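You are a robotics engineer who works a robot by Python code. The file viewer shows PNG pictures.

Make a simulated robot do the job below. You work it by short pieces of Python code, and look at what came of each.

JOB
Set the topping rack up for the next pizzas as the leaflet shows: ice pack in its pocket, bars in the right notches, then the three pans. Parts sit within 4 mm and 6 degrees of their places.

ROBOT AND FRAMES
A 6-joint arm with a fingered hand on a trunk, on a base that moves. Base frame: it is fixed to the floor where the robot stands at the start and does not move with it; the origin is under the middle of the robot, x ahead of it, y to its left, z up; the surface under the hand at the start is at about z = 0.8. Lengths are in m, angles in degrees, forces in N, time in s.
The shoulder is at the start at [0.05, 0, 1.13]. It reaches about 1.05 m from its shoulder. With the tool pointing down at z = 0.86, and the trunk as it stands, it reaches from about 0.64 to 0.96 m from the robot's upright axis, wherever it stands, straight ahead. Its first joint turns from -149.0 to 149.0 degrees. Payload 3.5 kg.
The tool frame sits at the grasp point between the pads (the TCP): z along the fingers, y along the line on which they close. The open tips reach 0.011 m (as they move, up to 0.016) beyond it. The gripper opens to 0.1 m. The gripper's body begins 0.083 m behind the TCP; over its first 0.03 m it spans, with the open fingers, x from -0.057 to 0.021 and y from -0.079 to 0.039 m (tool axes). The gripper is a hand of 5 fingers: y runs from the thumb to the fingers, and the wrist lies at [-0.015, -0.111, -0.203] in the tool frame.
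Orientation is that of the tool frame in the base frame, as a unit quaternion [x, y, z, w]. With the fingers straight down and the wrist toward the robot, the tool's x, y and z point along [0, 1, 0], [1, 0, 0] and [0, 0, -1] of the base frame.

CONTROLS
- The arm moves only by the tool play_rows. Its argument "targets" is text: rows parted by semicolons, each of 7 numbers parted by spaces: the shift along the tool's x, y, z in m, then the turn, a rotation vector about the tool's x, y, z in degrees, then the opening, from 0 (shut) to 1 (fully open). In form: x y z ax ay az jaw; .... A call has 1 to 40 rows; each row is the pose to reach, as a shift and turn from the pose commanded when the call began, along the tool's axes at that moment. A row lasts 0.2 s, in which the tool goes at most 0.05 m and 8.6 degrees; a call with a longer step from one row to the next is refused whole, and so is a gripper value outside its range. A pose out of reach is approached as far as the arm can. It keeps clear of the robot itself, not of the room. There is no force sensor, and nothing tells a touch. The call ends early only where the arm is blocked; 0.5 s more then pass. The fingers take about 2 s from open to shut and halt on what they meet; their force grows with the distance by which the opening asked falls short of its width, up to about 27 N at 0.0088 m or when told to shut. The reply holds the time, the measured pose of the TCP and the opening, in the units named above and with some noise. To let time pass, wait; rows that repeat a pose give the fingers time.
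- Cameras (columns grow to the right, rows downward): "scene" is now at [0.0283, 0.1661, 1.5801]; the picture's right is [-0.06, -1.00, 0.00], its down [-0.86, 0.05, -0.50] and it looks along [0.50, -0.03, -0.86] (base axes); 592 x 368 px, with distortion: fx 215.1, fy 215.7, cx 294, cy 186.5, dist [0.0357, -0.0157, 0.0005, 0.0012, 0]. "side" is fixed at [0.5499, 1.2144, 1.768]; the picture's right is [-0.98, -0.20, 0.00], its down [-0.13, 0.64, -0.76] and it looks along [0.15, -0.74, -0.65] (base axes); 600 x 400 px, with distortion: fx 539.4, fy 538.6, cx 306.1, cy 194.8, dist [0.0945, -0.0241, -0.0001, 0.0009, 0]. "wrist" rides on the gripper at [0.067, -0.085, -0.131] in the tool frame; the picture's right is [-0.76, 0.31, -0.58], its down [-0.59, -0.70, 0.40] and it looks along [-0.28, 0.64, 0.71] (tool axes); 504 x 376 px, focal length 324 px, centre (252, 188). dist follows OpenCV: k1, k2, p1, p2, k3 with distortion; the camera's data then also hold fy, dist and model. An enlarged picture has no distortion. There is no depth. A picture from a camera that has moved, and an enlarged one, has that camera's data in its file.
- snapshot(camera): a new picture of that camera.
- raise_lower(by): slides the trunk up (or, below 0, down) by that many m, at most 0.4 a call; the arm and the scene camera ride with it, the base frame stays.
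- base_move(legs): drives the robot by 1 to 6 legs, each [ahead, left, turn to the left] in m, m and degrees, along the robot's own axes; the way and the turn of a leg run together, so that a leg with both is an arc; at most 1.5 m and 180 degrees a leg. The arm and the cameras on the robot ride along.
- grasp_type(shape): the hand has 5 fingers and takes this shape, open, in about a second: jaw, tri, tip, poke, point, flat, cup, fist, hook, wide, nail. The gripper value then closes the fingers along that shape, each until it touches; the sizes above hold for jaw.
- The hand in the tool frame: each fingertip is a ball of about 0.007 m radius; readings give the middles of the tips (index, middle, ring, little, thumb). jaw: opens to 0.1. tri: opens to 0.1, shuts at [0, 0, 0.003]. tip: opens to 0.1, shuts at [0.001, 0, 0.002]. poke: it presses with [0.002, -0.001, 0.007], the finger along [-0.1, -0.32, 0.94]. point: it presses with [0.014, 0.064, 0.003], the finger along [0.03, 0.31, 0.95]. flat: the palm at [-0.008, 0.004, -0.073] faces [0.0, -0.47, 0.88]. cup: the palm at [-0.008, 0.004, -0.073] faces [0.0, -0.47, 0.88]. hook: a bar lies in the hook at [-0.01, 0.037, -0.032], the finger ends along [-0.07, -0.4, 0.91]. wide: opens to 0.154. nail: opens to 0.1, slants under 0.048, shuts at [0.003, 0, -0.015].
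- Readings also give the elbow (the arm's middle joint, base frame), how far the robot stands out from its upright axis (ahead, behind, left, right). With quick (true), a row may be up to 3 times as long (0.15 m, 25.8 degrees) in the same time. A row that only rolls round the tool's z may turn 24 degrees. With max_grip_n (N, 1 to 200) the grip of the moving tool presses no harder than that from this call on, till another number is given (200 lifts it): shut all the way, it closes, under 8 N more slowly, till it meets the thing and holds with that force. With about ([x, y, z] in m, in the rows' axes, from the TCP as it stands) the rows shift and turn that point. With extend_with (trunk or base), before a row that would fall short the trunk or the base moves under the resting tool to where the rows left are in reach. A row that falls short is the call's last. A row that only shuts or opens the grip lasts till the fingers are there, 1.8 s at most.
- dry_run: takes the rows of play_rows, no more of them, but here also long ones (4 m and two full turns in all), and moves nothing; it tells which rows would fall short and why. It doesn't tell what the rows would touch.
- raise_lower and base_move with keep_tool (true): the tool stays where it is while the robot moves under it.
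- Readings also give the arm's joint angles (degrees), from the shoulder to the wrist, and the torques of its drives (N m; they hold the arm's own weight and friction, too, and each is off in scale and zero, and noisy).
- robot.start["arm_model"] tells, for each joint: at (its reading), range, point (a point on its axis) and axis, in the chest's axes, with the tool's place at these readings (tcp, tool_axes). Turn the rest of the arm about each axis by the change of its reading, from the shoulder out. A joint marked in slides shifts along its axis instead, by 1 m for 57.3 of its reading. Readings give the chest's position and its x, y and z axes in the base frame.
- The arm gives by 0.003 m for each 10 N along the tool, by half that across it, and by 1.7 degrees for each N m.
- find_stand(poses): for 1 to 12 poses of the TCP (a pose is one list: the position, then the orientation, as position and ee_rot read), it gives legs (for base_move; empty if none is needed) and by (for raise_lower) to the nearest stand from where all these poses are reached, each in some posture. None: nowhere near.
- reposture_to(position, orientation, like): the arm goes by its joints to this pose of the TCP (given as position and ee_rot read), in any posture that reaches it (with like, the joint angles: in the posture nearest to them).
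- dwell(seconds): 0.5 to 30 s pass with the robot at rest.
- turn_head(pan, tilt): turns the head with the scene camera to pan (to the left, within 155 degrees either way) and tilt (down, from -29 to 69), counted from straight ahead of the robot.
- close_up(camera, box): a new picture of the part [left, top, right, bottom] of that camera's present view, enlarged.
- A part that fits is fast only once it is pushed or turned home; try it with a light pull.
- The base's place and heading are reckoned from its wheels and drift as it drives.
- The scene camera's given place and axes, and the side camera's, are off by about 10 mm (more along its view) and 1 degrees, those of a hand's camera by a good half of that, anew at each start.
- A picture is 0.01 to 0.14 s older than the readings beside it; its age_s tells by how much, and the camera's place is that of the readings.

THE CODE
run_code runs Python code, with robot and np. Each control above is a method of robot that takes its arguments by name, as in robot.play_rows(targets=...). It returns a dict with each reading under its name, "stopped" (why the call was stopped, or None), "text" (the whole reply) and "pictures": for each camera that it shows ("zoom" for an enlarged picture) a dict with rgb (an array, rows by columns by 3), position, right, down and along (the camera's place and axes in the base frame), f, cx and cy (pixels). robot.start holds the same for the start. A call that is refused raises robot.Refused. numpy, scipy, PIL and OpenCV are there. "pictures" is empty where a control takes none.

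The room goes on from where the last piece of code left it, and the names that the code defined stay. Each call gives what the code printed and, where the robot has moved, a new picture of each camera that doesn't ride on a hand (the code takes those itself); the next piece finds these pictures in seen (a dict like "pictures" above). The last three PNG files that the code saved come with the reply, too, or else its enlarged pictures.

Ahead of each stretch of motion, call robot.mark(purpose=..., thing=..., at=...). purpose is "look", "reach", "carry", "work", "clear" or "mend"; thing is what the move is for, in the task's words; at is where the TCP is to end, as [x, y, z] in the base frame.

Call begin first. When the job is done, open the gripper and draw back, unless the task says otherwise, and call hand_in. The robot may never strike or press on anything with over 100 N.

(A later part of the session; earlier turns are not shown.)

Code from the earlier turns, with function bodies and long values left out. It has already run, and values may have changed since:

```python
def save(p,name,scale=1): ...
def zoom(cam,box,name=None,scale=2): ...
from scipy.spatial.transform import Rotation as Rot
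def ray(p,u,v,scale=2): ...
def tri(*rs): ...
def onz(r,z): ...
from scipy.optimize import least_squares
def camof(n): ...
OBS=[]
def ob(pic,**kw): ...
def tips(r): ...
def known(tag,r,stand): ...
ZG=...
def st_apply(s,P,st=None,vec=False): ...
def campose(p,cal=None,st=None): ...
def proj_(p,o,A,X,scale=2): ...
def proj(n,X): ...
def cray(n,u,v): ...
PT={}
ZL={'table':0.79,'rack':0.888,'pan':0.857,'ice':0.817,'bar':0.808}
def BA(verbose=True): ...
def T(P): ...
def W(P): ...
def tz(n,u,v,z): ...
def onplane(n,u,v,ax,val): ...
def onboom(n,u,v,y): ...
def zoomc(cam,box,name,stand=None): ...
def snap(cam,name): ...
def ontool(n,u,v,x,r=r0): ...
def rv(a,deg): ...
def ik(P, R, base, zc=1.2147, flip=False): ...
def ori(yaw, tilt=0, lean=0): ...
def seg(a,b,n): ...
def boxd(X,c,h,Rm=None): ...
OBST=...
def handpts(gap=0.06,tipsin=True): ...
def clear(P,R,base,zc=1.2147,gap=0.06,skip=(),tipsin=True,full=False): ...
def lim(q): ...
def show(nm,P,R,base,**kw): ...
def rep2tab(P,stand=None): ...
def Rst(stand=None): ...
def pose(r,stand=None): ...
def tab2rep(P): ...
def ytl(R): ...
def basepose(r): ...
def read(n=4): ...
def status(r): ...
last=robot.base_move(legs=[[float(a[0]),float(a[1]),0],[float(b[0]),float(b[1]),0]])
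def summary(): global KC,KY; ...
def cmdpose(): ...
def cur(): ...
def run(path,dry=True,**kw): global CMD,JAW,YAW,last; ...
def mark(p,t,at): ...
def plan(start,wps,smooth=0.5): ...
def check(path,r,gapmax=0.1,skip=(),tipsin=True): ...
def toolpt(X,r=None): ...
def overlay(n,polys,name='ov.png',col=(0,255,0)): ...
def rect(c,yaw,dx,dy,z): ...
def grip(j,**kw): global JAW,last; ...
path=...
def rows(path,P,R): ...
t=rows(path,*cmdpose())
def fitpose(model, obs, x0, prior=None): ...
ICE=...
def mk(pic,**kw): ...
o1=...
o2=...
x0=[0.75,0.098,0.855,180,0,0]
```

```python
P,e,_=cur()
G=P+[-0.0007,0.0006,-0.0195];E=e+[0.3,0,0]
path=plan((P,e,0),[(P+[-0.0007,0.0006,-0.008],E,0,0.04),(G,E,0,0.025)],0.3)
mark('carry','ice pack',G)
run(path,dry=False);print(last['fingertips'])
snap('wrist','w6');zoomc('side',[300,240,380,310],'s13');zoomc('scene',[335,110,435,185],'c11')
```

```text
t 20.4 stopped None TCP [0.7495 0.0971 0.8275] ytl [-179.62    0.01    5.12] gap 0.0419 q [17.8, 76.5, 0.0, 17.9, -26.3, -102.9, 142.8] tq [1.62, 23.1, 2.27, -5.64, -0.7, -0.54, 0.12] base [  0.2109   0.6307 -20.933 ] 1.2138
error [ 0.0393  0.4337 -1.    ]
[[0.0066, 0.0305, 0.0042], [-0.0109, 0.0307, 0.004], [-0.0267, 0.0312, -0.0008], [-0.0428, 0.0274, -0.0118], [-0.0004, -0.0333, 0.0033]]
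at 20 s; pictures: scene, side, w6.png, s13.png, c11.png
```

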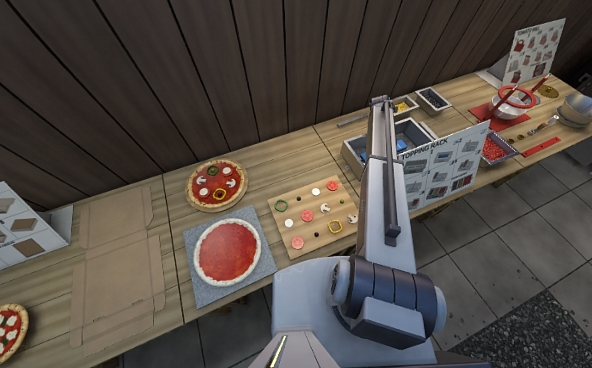

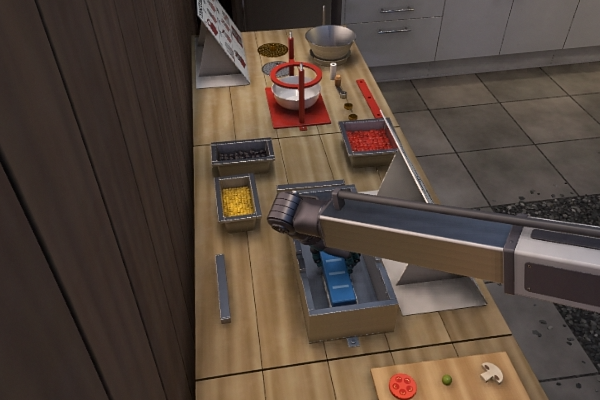

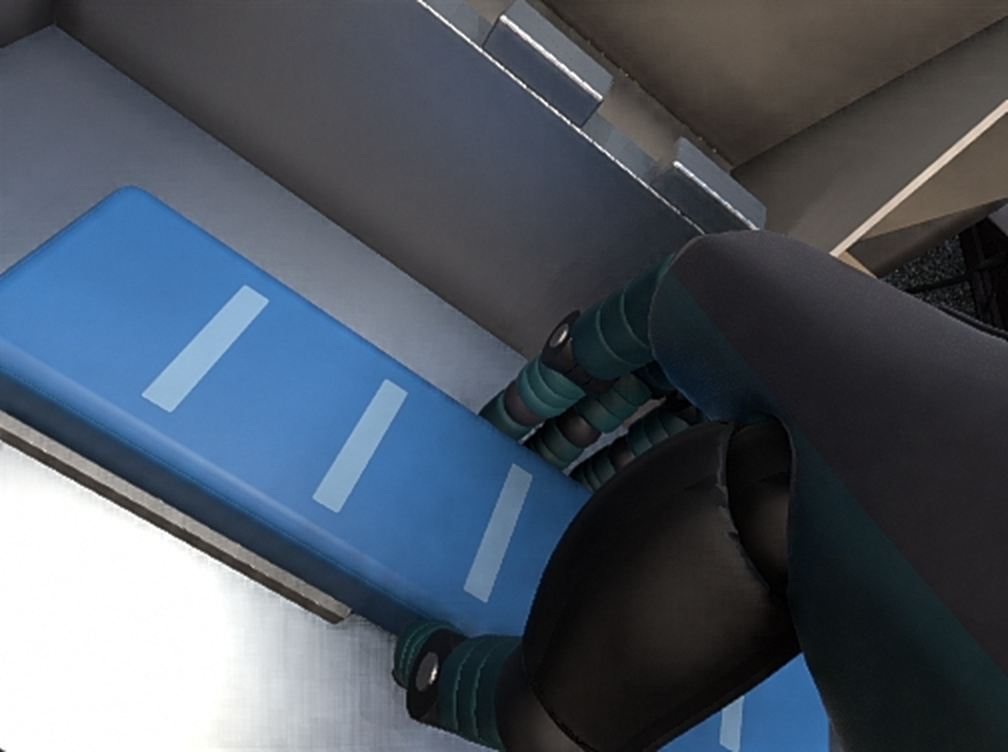

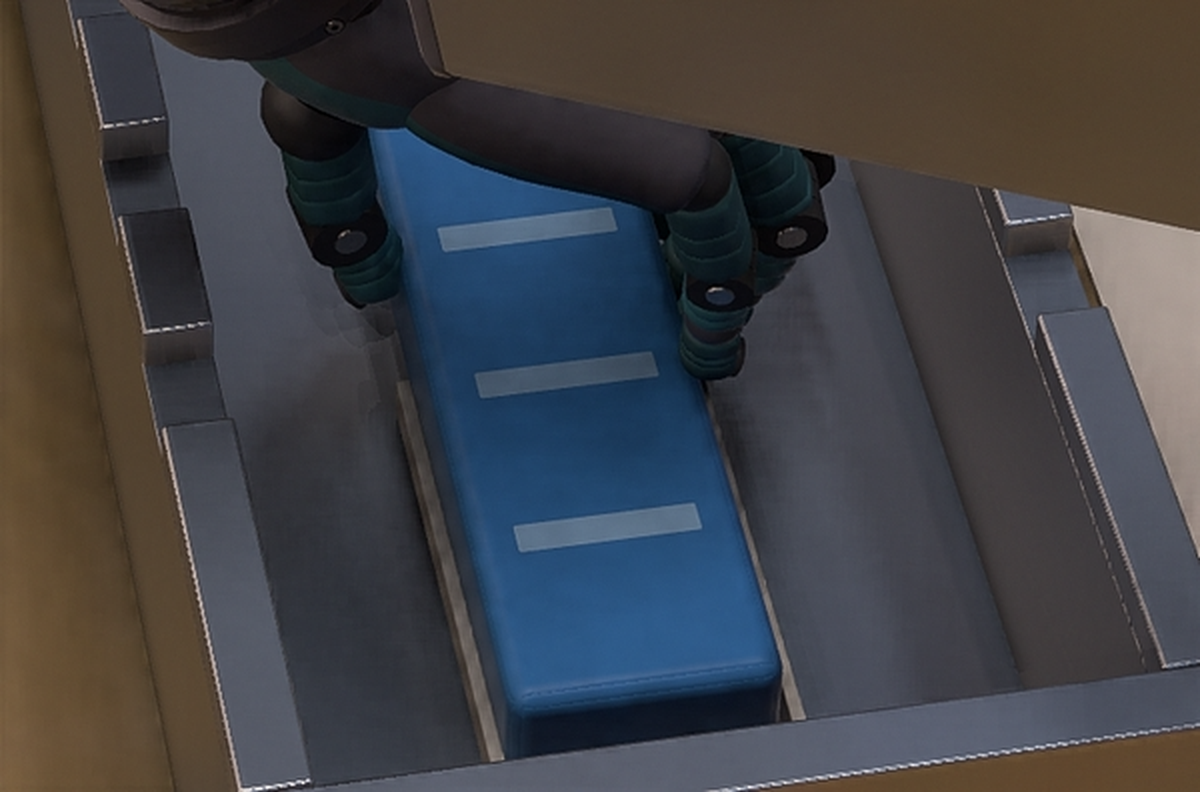

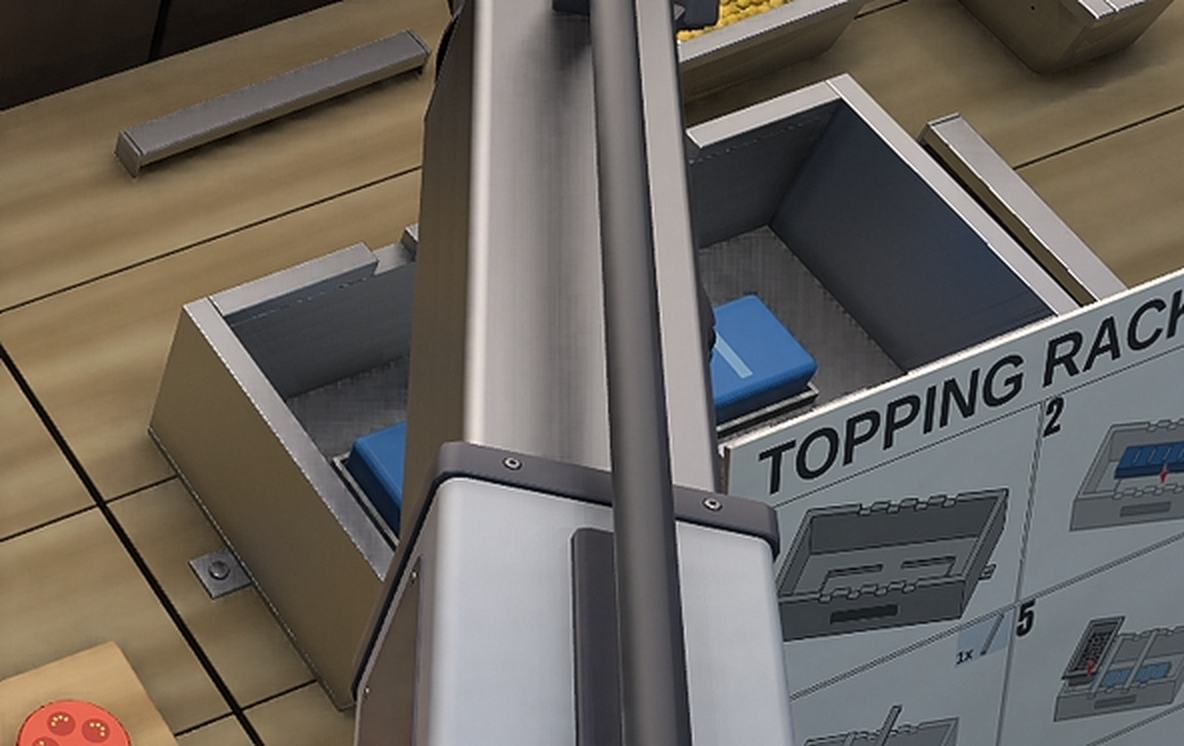

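```python
o2=mk('s13',i1NL=(513,526),i1NR=(519,553),i1FL=(697,502),i1FR=(703,528),i2NL=(474,373),i2NR=(479,399),i2FL=(653,351),i2FR=(659,376),i3NL=(438,228),i3NR=(443,252),i3FL=(612,207),i3FR=(618,231))+mk('c11',i5FR=(741,378),i5FL=(752,373))
o1=mk('w6',i5FL=(243,285),i5FR=(269,300),i5NL=(141,396),i5NR=(170,413),i4FL=(385,378),i4FR=(408,392),i4NL=(312,498),i4NR=(337,514),i3FL=(513,463),i3FR=(533,475),i3NL=(463,590),i3NR=(486,603))
xi=fitpose(ICE,o1+o2,[0.75,0.098,0.832,180,0,0])
fitpose(ICE,mk('w4',i5FL=(246,280),i5FR=(272,295),i5NL=(142,389),i5NR=(170,407),i4FL=(386,375),i4FR=(409,389),i4NL=(312,494),i4NR=(337,510),i3FL=(513,462),i3FR=(533,474),i3NL=(462,588),i3NR=(486,601)),[0.933,0.186,0.828,4,0,0])
def vline(*rs):
    return tri(*[(o*[1,1,0],d*[1,1,0]/np.linalg.norm(d[:2])) for o,d in rs],)
def vl(*rs):
    A=np.zeros((2,2));b=np.zeros(2)
    for o,d in rs:
        o=T(o)[:2];d=T(d)[:2];d/=np.linalg.norm(d);M=np.eye(2)-np.outer(d,d);A+=M;b+=M@o
    return np.linalg.solve(A,b)
print('wall',vl(cray('c4',105,245),cray('c8',177,178)),vl(cray('c4',533,122),cray('c8',414,100)))
base,zc=basepose(last)
for tl,ln,dy in[(-4,-12,0.012),(-4,-10,0.015),(-3,-12,0.015),(-5,-12,0.012)]:
    show(str((tl,ln,dy)),[1.0108,0.1156+dy,0.815],ori(1.5,tl,ln),base,zc=zc,gap=0.045)
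```

```text
pose [  0.7502   0.0981   0.8329 179.9145  -0.1767  -0.2143] sd [0.0001 0.0002 0.0002 0.1072 0.4056 0.1728] max res 1.3
pose [ 0.932   0.1862  0.8275  3.023  -0.4527  0.4688] sd [0.0005 0.0002 0.001  0.5324 1.2746 1.1221] max res 0.6
wall [1.0955 0.302 ] [1.0944 0.1382]
(-4, -12, 0.012) [ 15.5  75.2   0.   18.7  26.6 -38.5 -57.9] lim 1.7 [('hand-wall', 14), ('hand-rackF', 43), ('boom-leaf', 54)]
(-4, -10, 0.015) [ 15.7  75.3   0.   18.8  28.  -40.  -57.8] lim 1.1 [('hand-wall', 14), ('hand-rackF', 45), ('boom-leaf', 52)]
(-3, -12, 0.015) [ 15.1  75.4   0.   18.7  24.9 -39.  -56.3] lim 1.7 [('hand-wall', 13), ('hand-rackF', 46), ('boom-leaf', 57)]
(-5, -12, 0.012) [ 15.6  75.    0.   18.6  28.3 -37.9 -59.4] lim 2.2 [('hand-wall', 15), ('hand-rackF', 40), ('boom-leaf', 52)]
at 20 s; pictures: none, as the robot has not moved
```

```python
OBST['wall'][0][0]=1.193
P,e,_=cur()
EB=(1.5,-4,-11);HB=np.array([0.995,0.129,0.875])
path=plan((P,e,0.68),[(P+[0,0,0.10],e,0.7,0.16),((0.78,0.11,0.95),(-130,-1,1),0.8,0.2,41),((0.95,0.13,0.93),(-15,-4,-10),0.8,0.2,41),(HB,EB,0.8,0.15)])
c,l=check(path,last);assert c>0.008 and l>1
mark('clear','ice pack',P+[0,0,0.1])
grip(0.68)
mark('reach','bar',[1.0108,0.129,0.815])
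run(path)
last=robot.grasp_type(shape='tri');JAW=1.0;status(last);print(last['fingertips'])
snap('wrist','w7');zoomc('side',[200,215,400,350],'s14')
```

```text
29 rows; lim (np.float64(5.6), 0, array([  17.8,   77. ,    0. ,   17.9,  -26.5, -103.5,  142.5])) [('hand-rackN', 15, 0), ('hand-rackF', 18, 1), ('boom-leaf', 35, 0), ('hand-wall', 36, 28)]
t 22.1 stopped None TCP [0.7496 0.0956 0.8276] ytl [-179.62    0.01    5.12] gap 0.0673 q [17.9, 76.5, 0.0, 17.9, -26.3, -102.8, 142.8] tq [0.84, 21.65, 2.26, -5.86, -0.6, -0.76, 0.03] base [  0.2109   0.6307 -20.933 ] 1.2138
[[0.0062, 0.0417, 0.0032], [-0.0121, 0.0415, 0.0043], [-0.0277, 0.0427, 0.0006], [-0.0428, 0.0418, -0.0147], [0.0003, -0.0433, 0.0028]]
t 28.4 stopped None TCP [0.9951 0.1275 0.8754] ytl [  1.68  -3.74 -11.03] gap 0.08 q [16.4, 79.3, 0.0, 17.3, 25.8, -43.4, -56.1] tq [0.76, 22.7, 2.26, -4.28, 0.47, 0.66, 0.01] base [  0.211    0.6307 -20.933 ] 1.2138
error [ 0.1072 -1.5273  0.4   ]
t 29.3 stopped None TCP [0.9953 0.1275 0.875 ] ytl [  1.57  -3.94 -10.89] gap 0.1 q [16.4, 79.3, 0.0, 17.3, 25.8, -43.4, -56.0] tq [0.98, 22.95, 2.3, -4.72, 0.37, 0.57, 0.04] base [  0.2111   0.6308 -20.933 ] 1.2138
[[0.0089, 0.0564, 0.0001], [-0.0089, 0.0569, 0.004], [-0.0243, -0.0161, -0.0376], [-0.0349, -0.0133, -0.0393], [-0.0005, -0.0589, 0.0037]]
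at 29 s; pictures: scene, side, w7.png, s14.png
```

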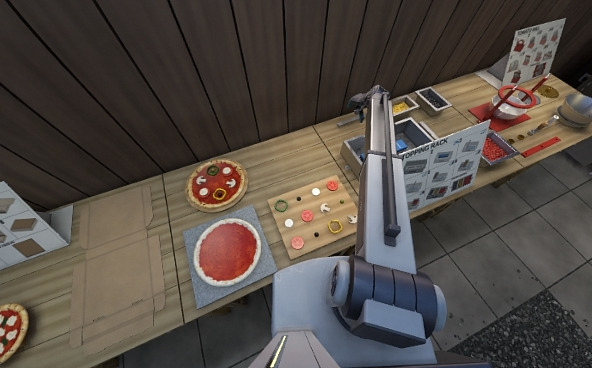

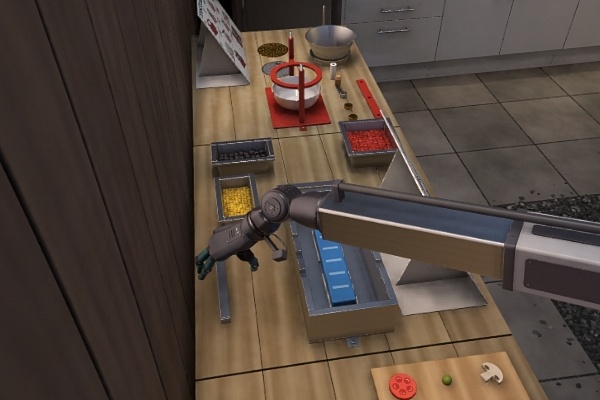

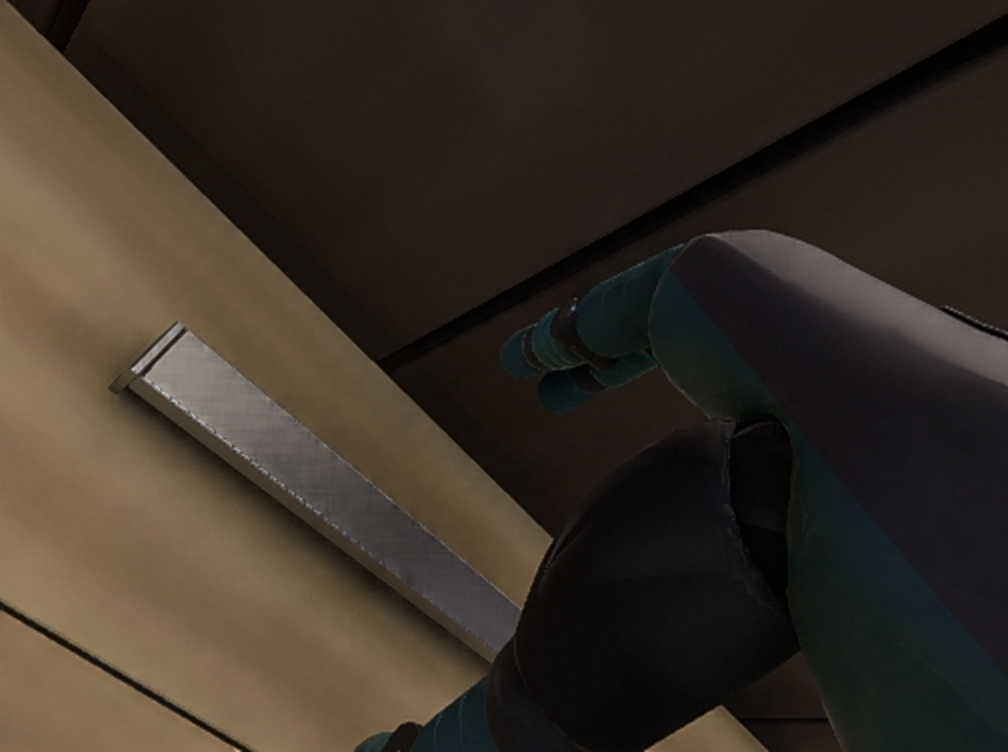

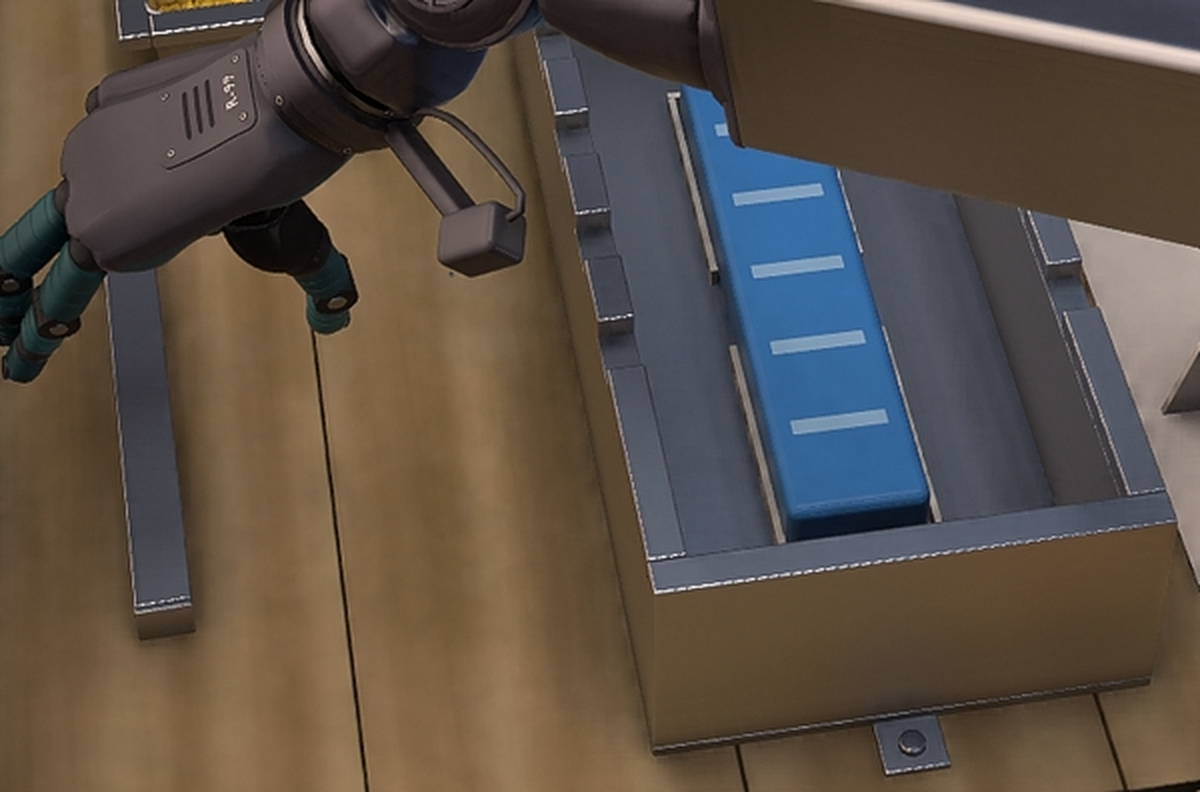

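```python
ob('w7',b1FL=(179,321,3),b1NL=(130,369,3),b1NLb=(109,389,3))
s,idx,off=BA();summary()
bc=np.mean([T(PT[k]) for k in('b1FL','b1FR','b1NL','b1NR')],0)
G=np.array([bc[0],bc[1]+0.0135,bc[2]-0.0016])
path=plan(cur(),[(G+[0,0,0.025],EB,0.5,0.06),(G,EB,0.4,0.05)],0.4)
c,l=check(path,last);assert c>0.008 and l>0.5
mark('reach','bar',G)
run(path);print(last['fingertips']);known('f3',last,1);print([rep2tab(t) for t in tips(last)])
snap('wrist','w8');zoomc('side',[190,245,280,330],'s15');zoomc('scene',[325,95,385,140],'c12')
```

```text
resid h2.png f0t [  2.6 -10.1]
  resid s9.png f1i [-7.4  9. ]
  resid c8.png T3 [-5.   0.9]
  resid c10.png b2FR [-4.  -0.1]
cost 76.27850861317805 324
scene [ 1.4234 -0.0421 -6.1439] [-0.1985 -0.6126 -0.5426]
side [ 0.0043 -0.9402 -5.2214] [ 0.0602 -0.0469 -0.0457]
wrist [ 6.7312 -4.5508  2.2657] [ 0.0991 -0.129  -0.2224]
{0: (array([0., 0.]), np.float64(0.0)), 1: (array([ 1.1396, -3.5026]), np.float64(-0.006897290146993058))} {'table': np.float64(0.80093947265019), 'rack': np.float64(0.8951019765332798), 'pan': np.float64(0.8651208794945944), 'ice': np.float64(0.8283823196016746), 'bar': np.float64(0.8173467157297317), 'rail': np.float64(0.8135522405545537)}
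rack centre [0.7493 0.0985 0.8951] yaw 0.03711130868377694 L 0.38346307360556464 W 0.18175087267474996
notches [np.float64(0.17957946863352445), np.float64(0.12551004686898676), np.float64(0.07168271862929976), np.float64(0.017664440350338043)]
pocket [array([0.78  , 0.2229, 0.8136]), array([0.7171, 0.2226, 0.8136]), array([ 0.7808, -0.0259,  0.8136]), array([ 0.7176, -0.0264,  0.8135])]
ice [0.9326 0.1869 0.8284] yaw 3.97 3.81 dY 0.1666 dX 0.0367
b1 [1.0103 0.1162 0.8174] yaw 1.57 -0.04 dY 0.1901 dX 0.0199
b2 [ 0.7514 -0.2032  0.8173] yaw -3.21 -1.75 dY 0.02 dX 0.19
o [ 0.9284 -0.3283  0.8651] yaw -0.37 -0.32 dY 0.1054 dX 0.1749
c [ 0.9573 -0.1313  0.8651] yaw 1.53 1.28 dY 0.175 dX 0.1059
r [ 0.5506 -0.3419  0.8652] yaw -2.03 -2.0 dY 0.1744 dX 0.16
10 rows; lim (np.float64(1.5), 9, array([ 15.6,  75.3,   0. ,  18.7,  27.3, -39.3, -57.9])) [('hand-wall', 29, 5), ('hand-rackF', 44, 9), ('boom-leaf', 51, 1), ('hand-rackL', 62, 9)]
t 31.8 stopped None TCP [1.0098 0.1284 0.8154] ytl [  1.56  -3.94 -10.89] gap 0.043 q [15.6, 75.3, 0.0, 18.7, 27.3, -39.5, -57.8] tq [0.68, 23.12, 2.2, -6.5, 0.31, 0.61, 0.07] base [  0.2105   0.6312 -20.9336] 1.2138
error [-0.5492 -1.3295 -0.3634]
[[0.0092, 0.03, 0.0035], [-0.0086, 0.0268, 0.0034], [-0.0231, -0.0171, -0.0413], [-0.0332, -0.0156, -0.0481], [0.0003, -0.0298, 0.0028]]
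[array([1.0397, 0.138 , 0.8123]), array([1.037 , 0.1204, 0.8155]), array([0.9903, 0.1127, 0.8591]), array([0.9916, 0.1041, 0.8677]), array([0.9803, 0.1269, 0.8106])]
at 32 s; pictures: scene, side, w8.png, s15.png, c12.png
```

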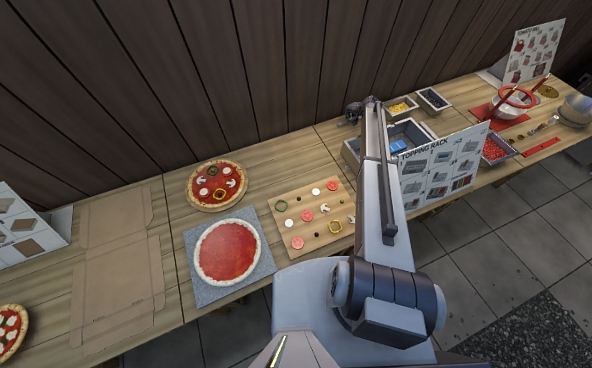

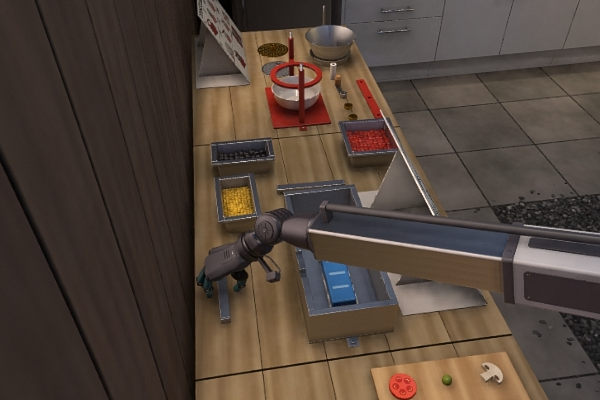

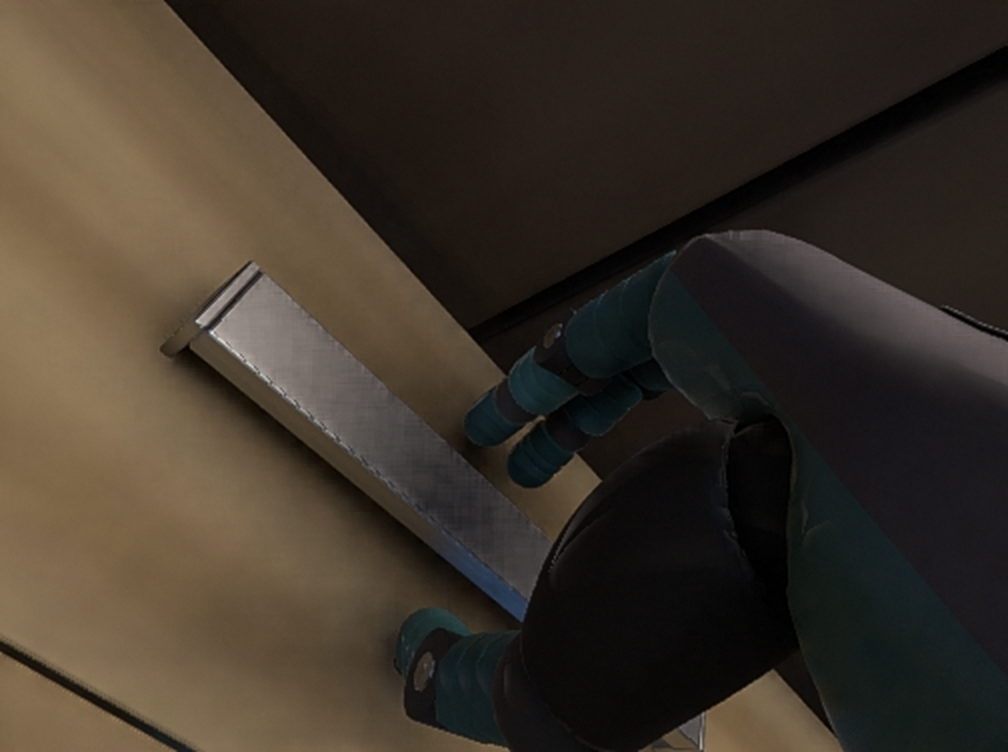

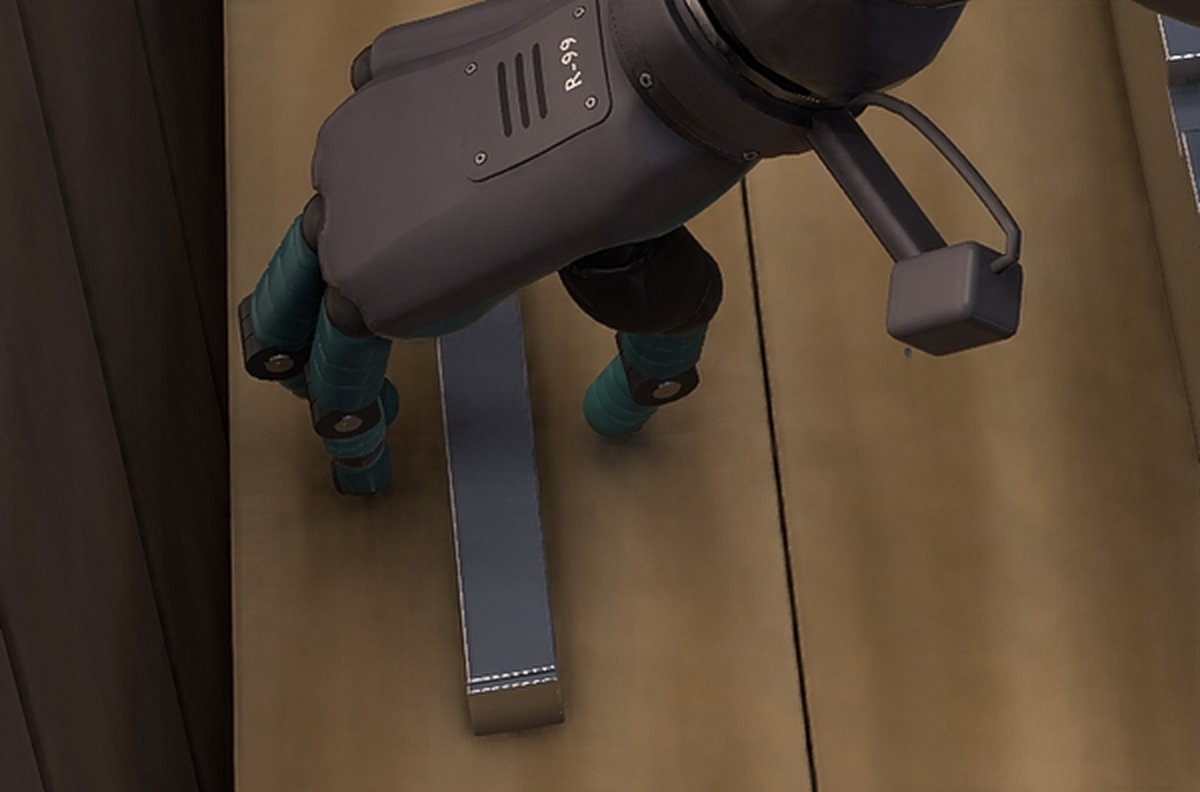

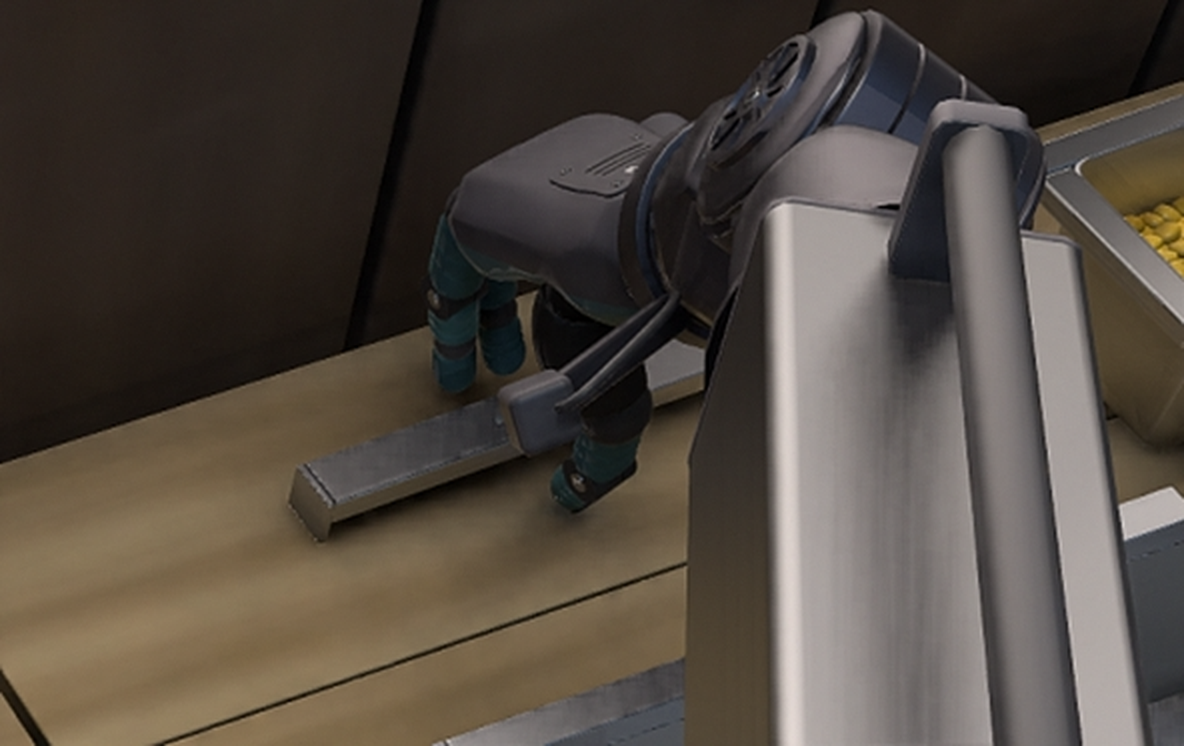

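```python
ob('w8',b1FL=(252,260,3),b1NL=(194,322,3),b1NLb=(161,350,4),f3i=(486,425,3),f3m=(529,466,3),f3t=(430,642,5))
ob('s15',f3i=(361,467,4),f3t=(613,407,3),b1FL=(467,693),b1NL=(558,680),b1NLb=(565,722))
ob('c12',f3i=(453,371,3),f3m=(505,354,3),b1FL=(297,466,3),b1NLb=(322,541,3))
s,idx,off=BA();summary()
print([rep2tab(t) for t in tips(last)],ZL['bar'])
print('tips by triangulation',T(tri(cray('w8',486,425),cray('s15',361,467),cray('c12',453,371))[0]),T(tri(cray('w8',430,642),cray('s15',613,407))[0]))
print('bar underside',onplane('c12',333,523,0,T(PT['b1NL'])[0]),onplane('w8',188,345,0,T(PT['b1NL'])[0]))
```

```text
resid h2.png f0t [ 3.  -9.3]
  resid s9.png f1i [-6.8  9.4]
  resid c8.png T3 [-5.  1.]
  resid c10.png b2FR [-3.9 -0.1]
  resid w8.png b1NL [ 2.5 -8.1]
  resid w8.png f3i [ 2.9 -6.7]
cost 94.01235380945195 354
scene [ 0.9285 -0.842  -5.928 ] [-0.2165 -0.595  -0.5024]
side [-1.2724 -1.2901 -4.7899] [ 0.0545 -0.0114 -0.0221]
wrist [ 7.1498 -5.0755  2.557 ] [ 0.0288 -0.1637 -0.1775]
{0: (array([0., 0.]), np.float64(0.0)), 1: (array([ 1.7304, -3.6666]), np.float64(-0.006421624733671888))} {'table': np.float64(0.8011191362901391), 'rack': np.float64(0.8953147363396522), 'pan': np.float64(0.8652290206413645), 'ice': np.float64(0.828595498568445), 'bar': np.float64(0.8173335400026849), 'rail': np.float64(0.8137819652432586)}
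rack centre [0.7498 0.0983 0.8953] yaw -0.008394669301515525 L 0.38329829643808455 W 0.18170079762831473
notches [np.float64(0.17924894970546984), np.float64(0.12520320860434145), np.float64(0.07140093532873185), np.float64(0.017406195856602486)]
pocket [array([0.7807, 0.2226, 0.8138]), array([0.7178, 0.2223, 0.8138]), array([ 0.7812, -0.0261,  0.8138]), array([ 0.718 , -0.0265,  0.8137])]
ice [0.9332 0.1865 0.8286] yaw 3.88 3.78 dY 0.1665 dX 0.0366
b1 [1.0108 0.1156 0.8173] yaw 1.59 0.53 dY 0.1899 dX 0.0201
b2 [ 0.7517 -0.2035  0.8173] yaw -3.26 -1.75 dY 0.02 dX 0.1901
o [ 0.9286 -0.3286  0.8652] yaw -0.42 -0.35 dY 0.1053 dX 0.1748
c [ 0.9576 -0.1317  0.8652] yaw 1.49 1.24 dY 0.1749 dX 0.1059
r [ 0.5509 -0.3419  0.8653] yaw -2.08 -2.04 dY 0.1744 dX 0.1599
[array([1.0402, 0.1376, 0.8123]), array([1.0375, 0.12  , 0.8155]), array([0.9908, 0.1124, 0.8591]), array([0.9921, 0.1038, 0.8677]), array([0.9808, 0.1266, 0.8106])] 0.8173335400026849
tips by triangulation [1.0412 0.1355 0.8099] [0.9801 0.1253 0.8086]
bar underside [0.9979 0.2065 0.8084] [0.9979 0.2072 0.8073]
at 32 s; pictures: none, as the robot has not moved
```

```python
grip(0,max_grip_n=16)
snap('wrist','w9');zoomc('side',[190,245,280,330],'s16')
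```

```text
t 33.3 stopped None TCP [1.0102 0.128  0.8153] ytl [  1.56  -3.94 -10.89] gap 0.0143 q [15.6, 75.3, 0.0, 18.7, 27.2, -39.5, -57.7] tq [1.06, 23.21, 2.4, -6.47, 0.49, 0.7, -0.01] base [  0.211    0.6309 -20.9331] 1.2138
[[0.0095, 0.0119, 0.0031], [-0.0092, 0.013, 0.0045], [-0.0226, -0.0168, -0.0421], [-0.0325, -0.0159, -0.0497], [0.0, -0.0195, 0.003]]
at 33 s; pictures: scene, side, w9.png, s16.png
```

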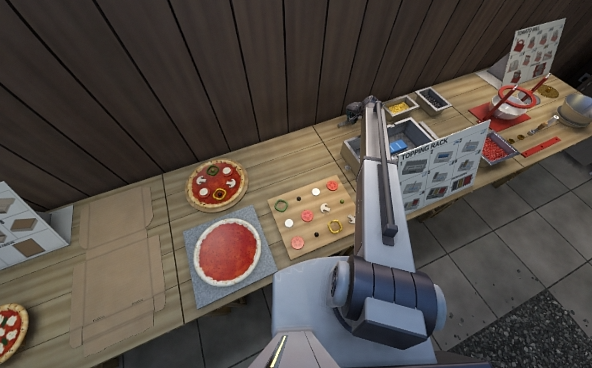

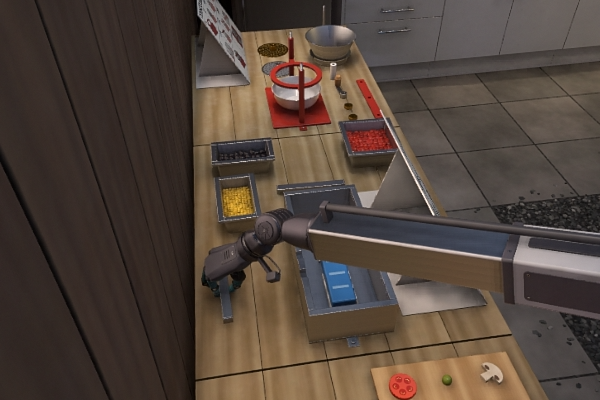

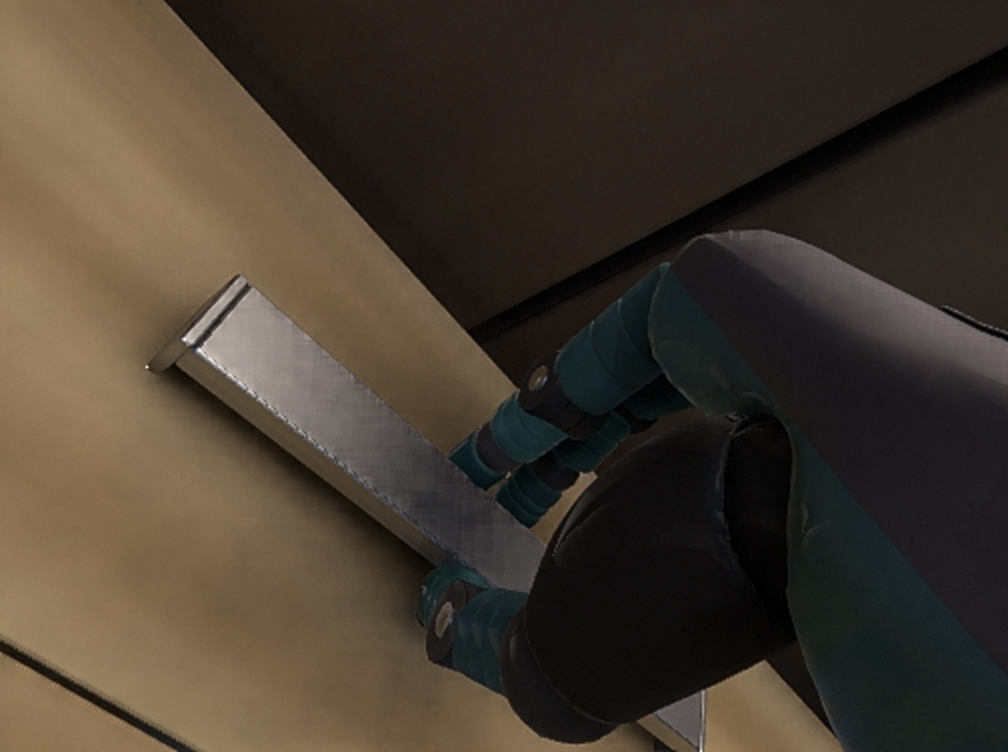

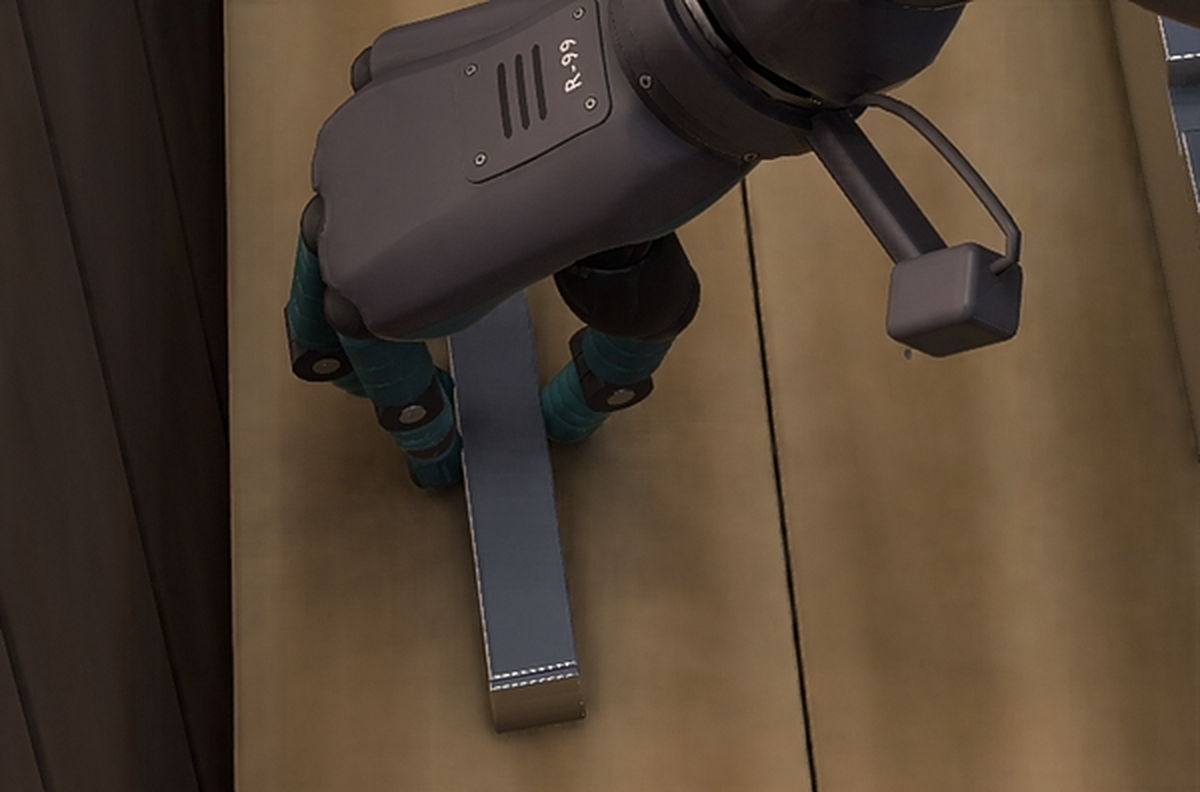

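```python
P,e,_=cur()
H=np.array([0.7622,0.1762,0.9175]);E2=(-90.3,-4,-11)
path=plan((P,e,0),[(P+[-0.003,0,0.03],e,0,0.07),((0.96,0.135,0.925),e+[-10,0,0],0,0.17),((0.80,0.17,0.955),(-80,-4,-11),0,0.17),(H+[0,0,0.02],E2,0,0.12),(H,E2,0,0.06)])
path[:,6]=0.2;c,l=check(path,last);path[:,6]=0
assert c>0.012 and l>0.5
mark('carry','bar',H)
run(path);print(last['fingertips'])
snap('wrist','w10');zoomc('side',[275,220,405,310],'s17');zoomc('scene',[335,110,435,185],'c13')
```

```text
21 rows; lim (np.float64(1.8), 0, array([ 15.6,  75.5,   0. ,  18.6,  27.2, -39.5, -57.7])) [('hand-wall', 35, 0), ('hand-rackF', 37, 11), ('boom-leaf', 52, 2), ('hand-rackN', 59, 20)]
t 37.9 stopped None TCP [0.7613 0.176  0.918 ] ytl [-90.53  -3.75 -10.84] gap 0.0142 q [9.7, 80.5, 0.0, 8.0, -42.3, -71.0, 66.7] tq [0.99, 19.17, 2.27, -3.58, -0.88, -0.03, -0.03] base [  0.2107   0.6311 -20.9331] 1.2138
error [-0.8546 -0.1876  0.5   ]
[[0.0091, 0.011, 0.0028], [-0.01, 0.013, 0.0039], [-0.0234, -0.0197, -0.055], [-0.0322, -0.017, -0.0634], [-0.0008, -0.0181, 0.0035]]
at 38 s; pictures: scene, side, w10.png, s17.png, c13.png
```

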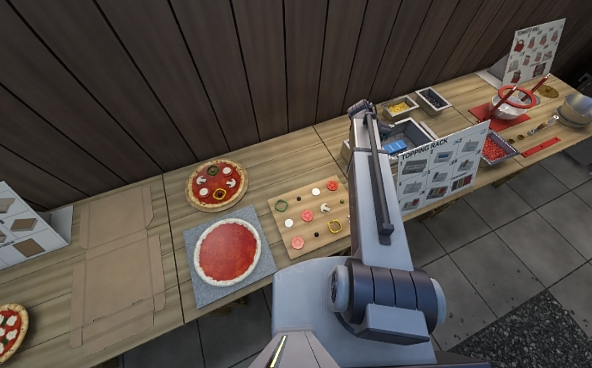

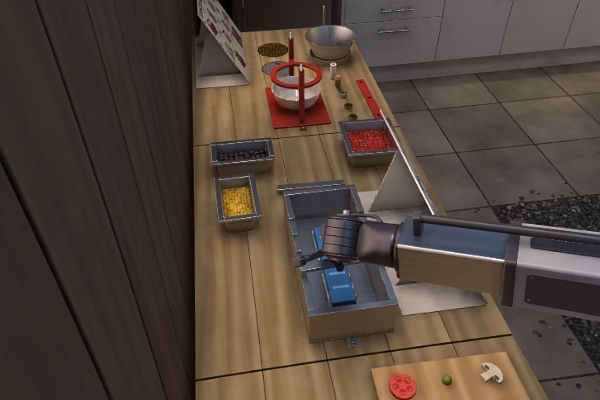

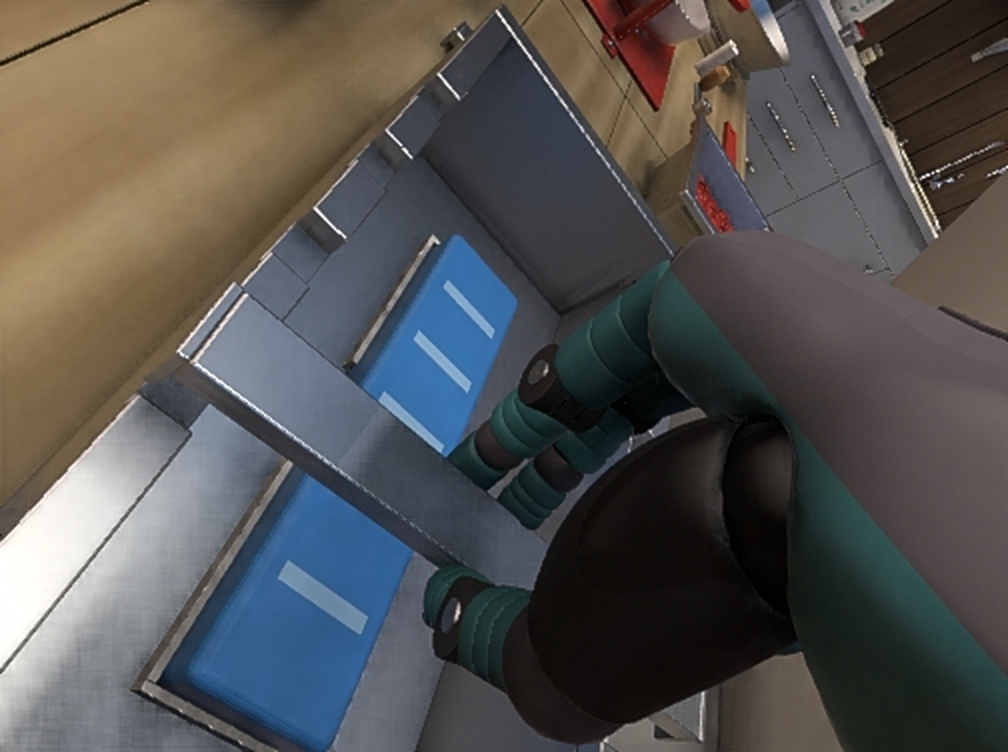

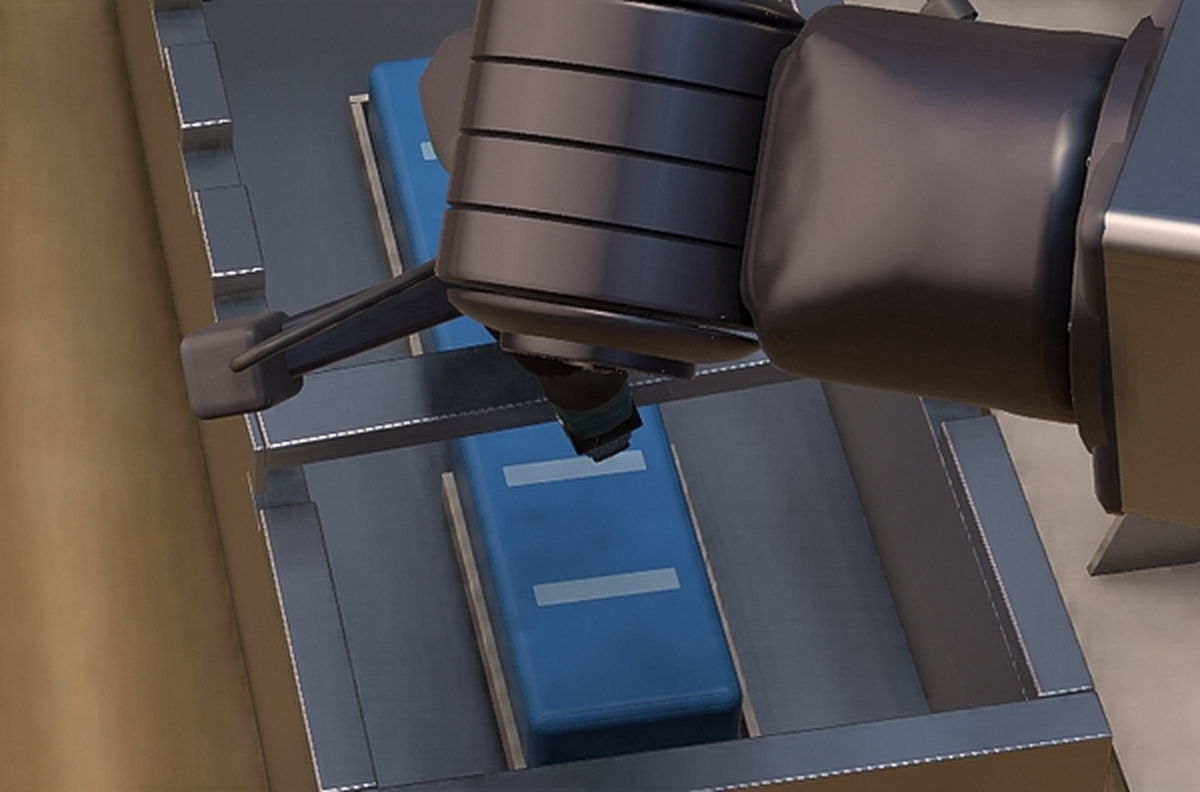

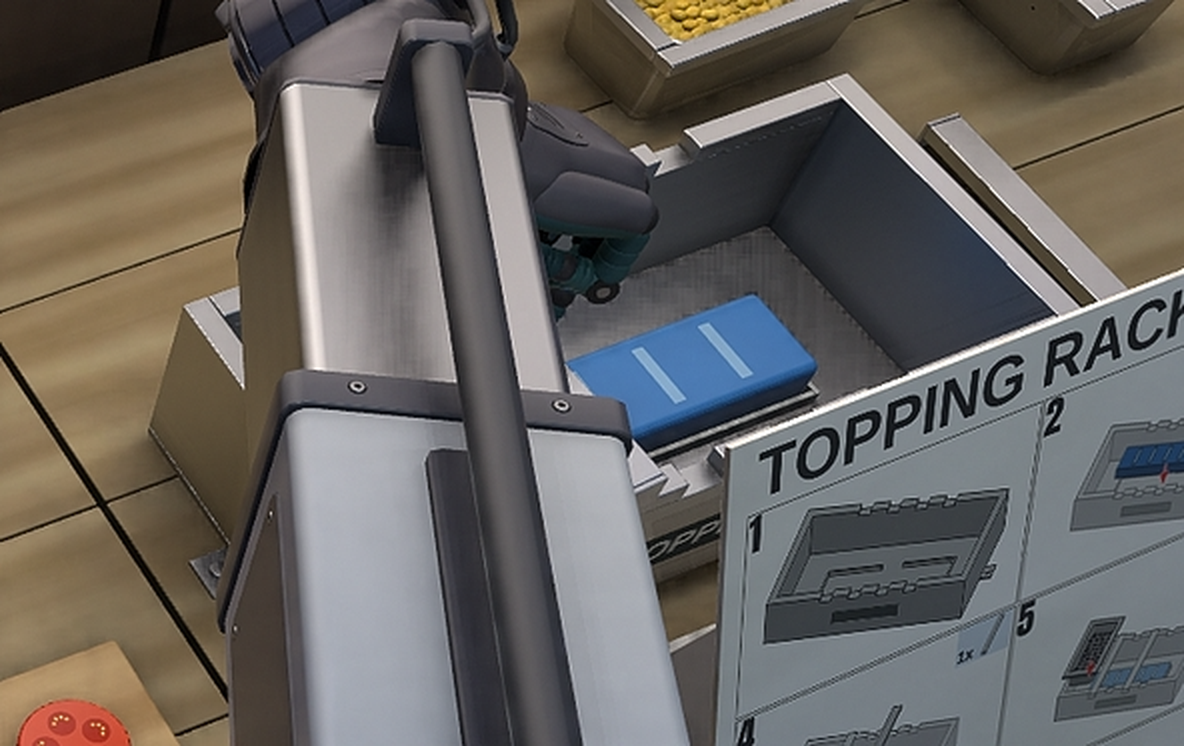

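```python
zoomc('wrist',[55,110,175,230],'w11');zoomc('scene',[372,142,408,168],'c14');zoomc('wrist',[290,310,380,376],'w12')
```

```text
at 38 s; pictures: w11.png, c14.png, w12.png
```

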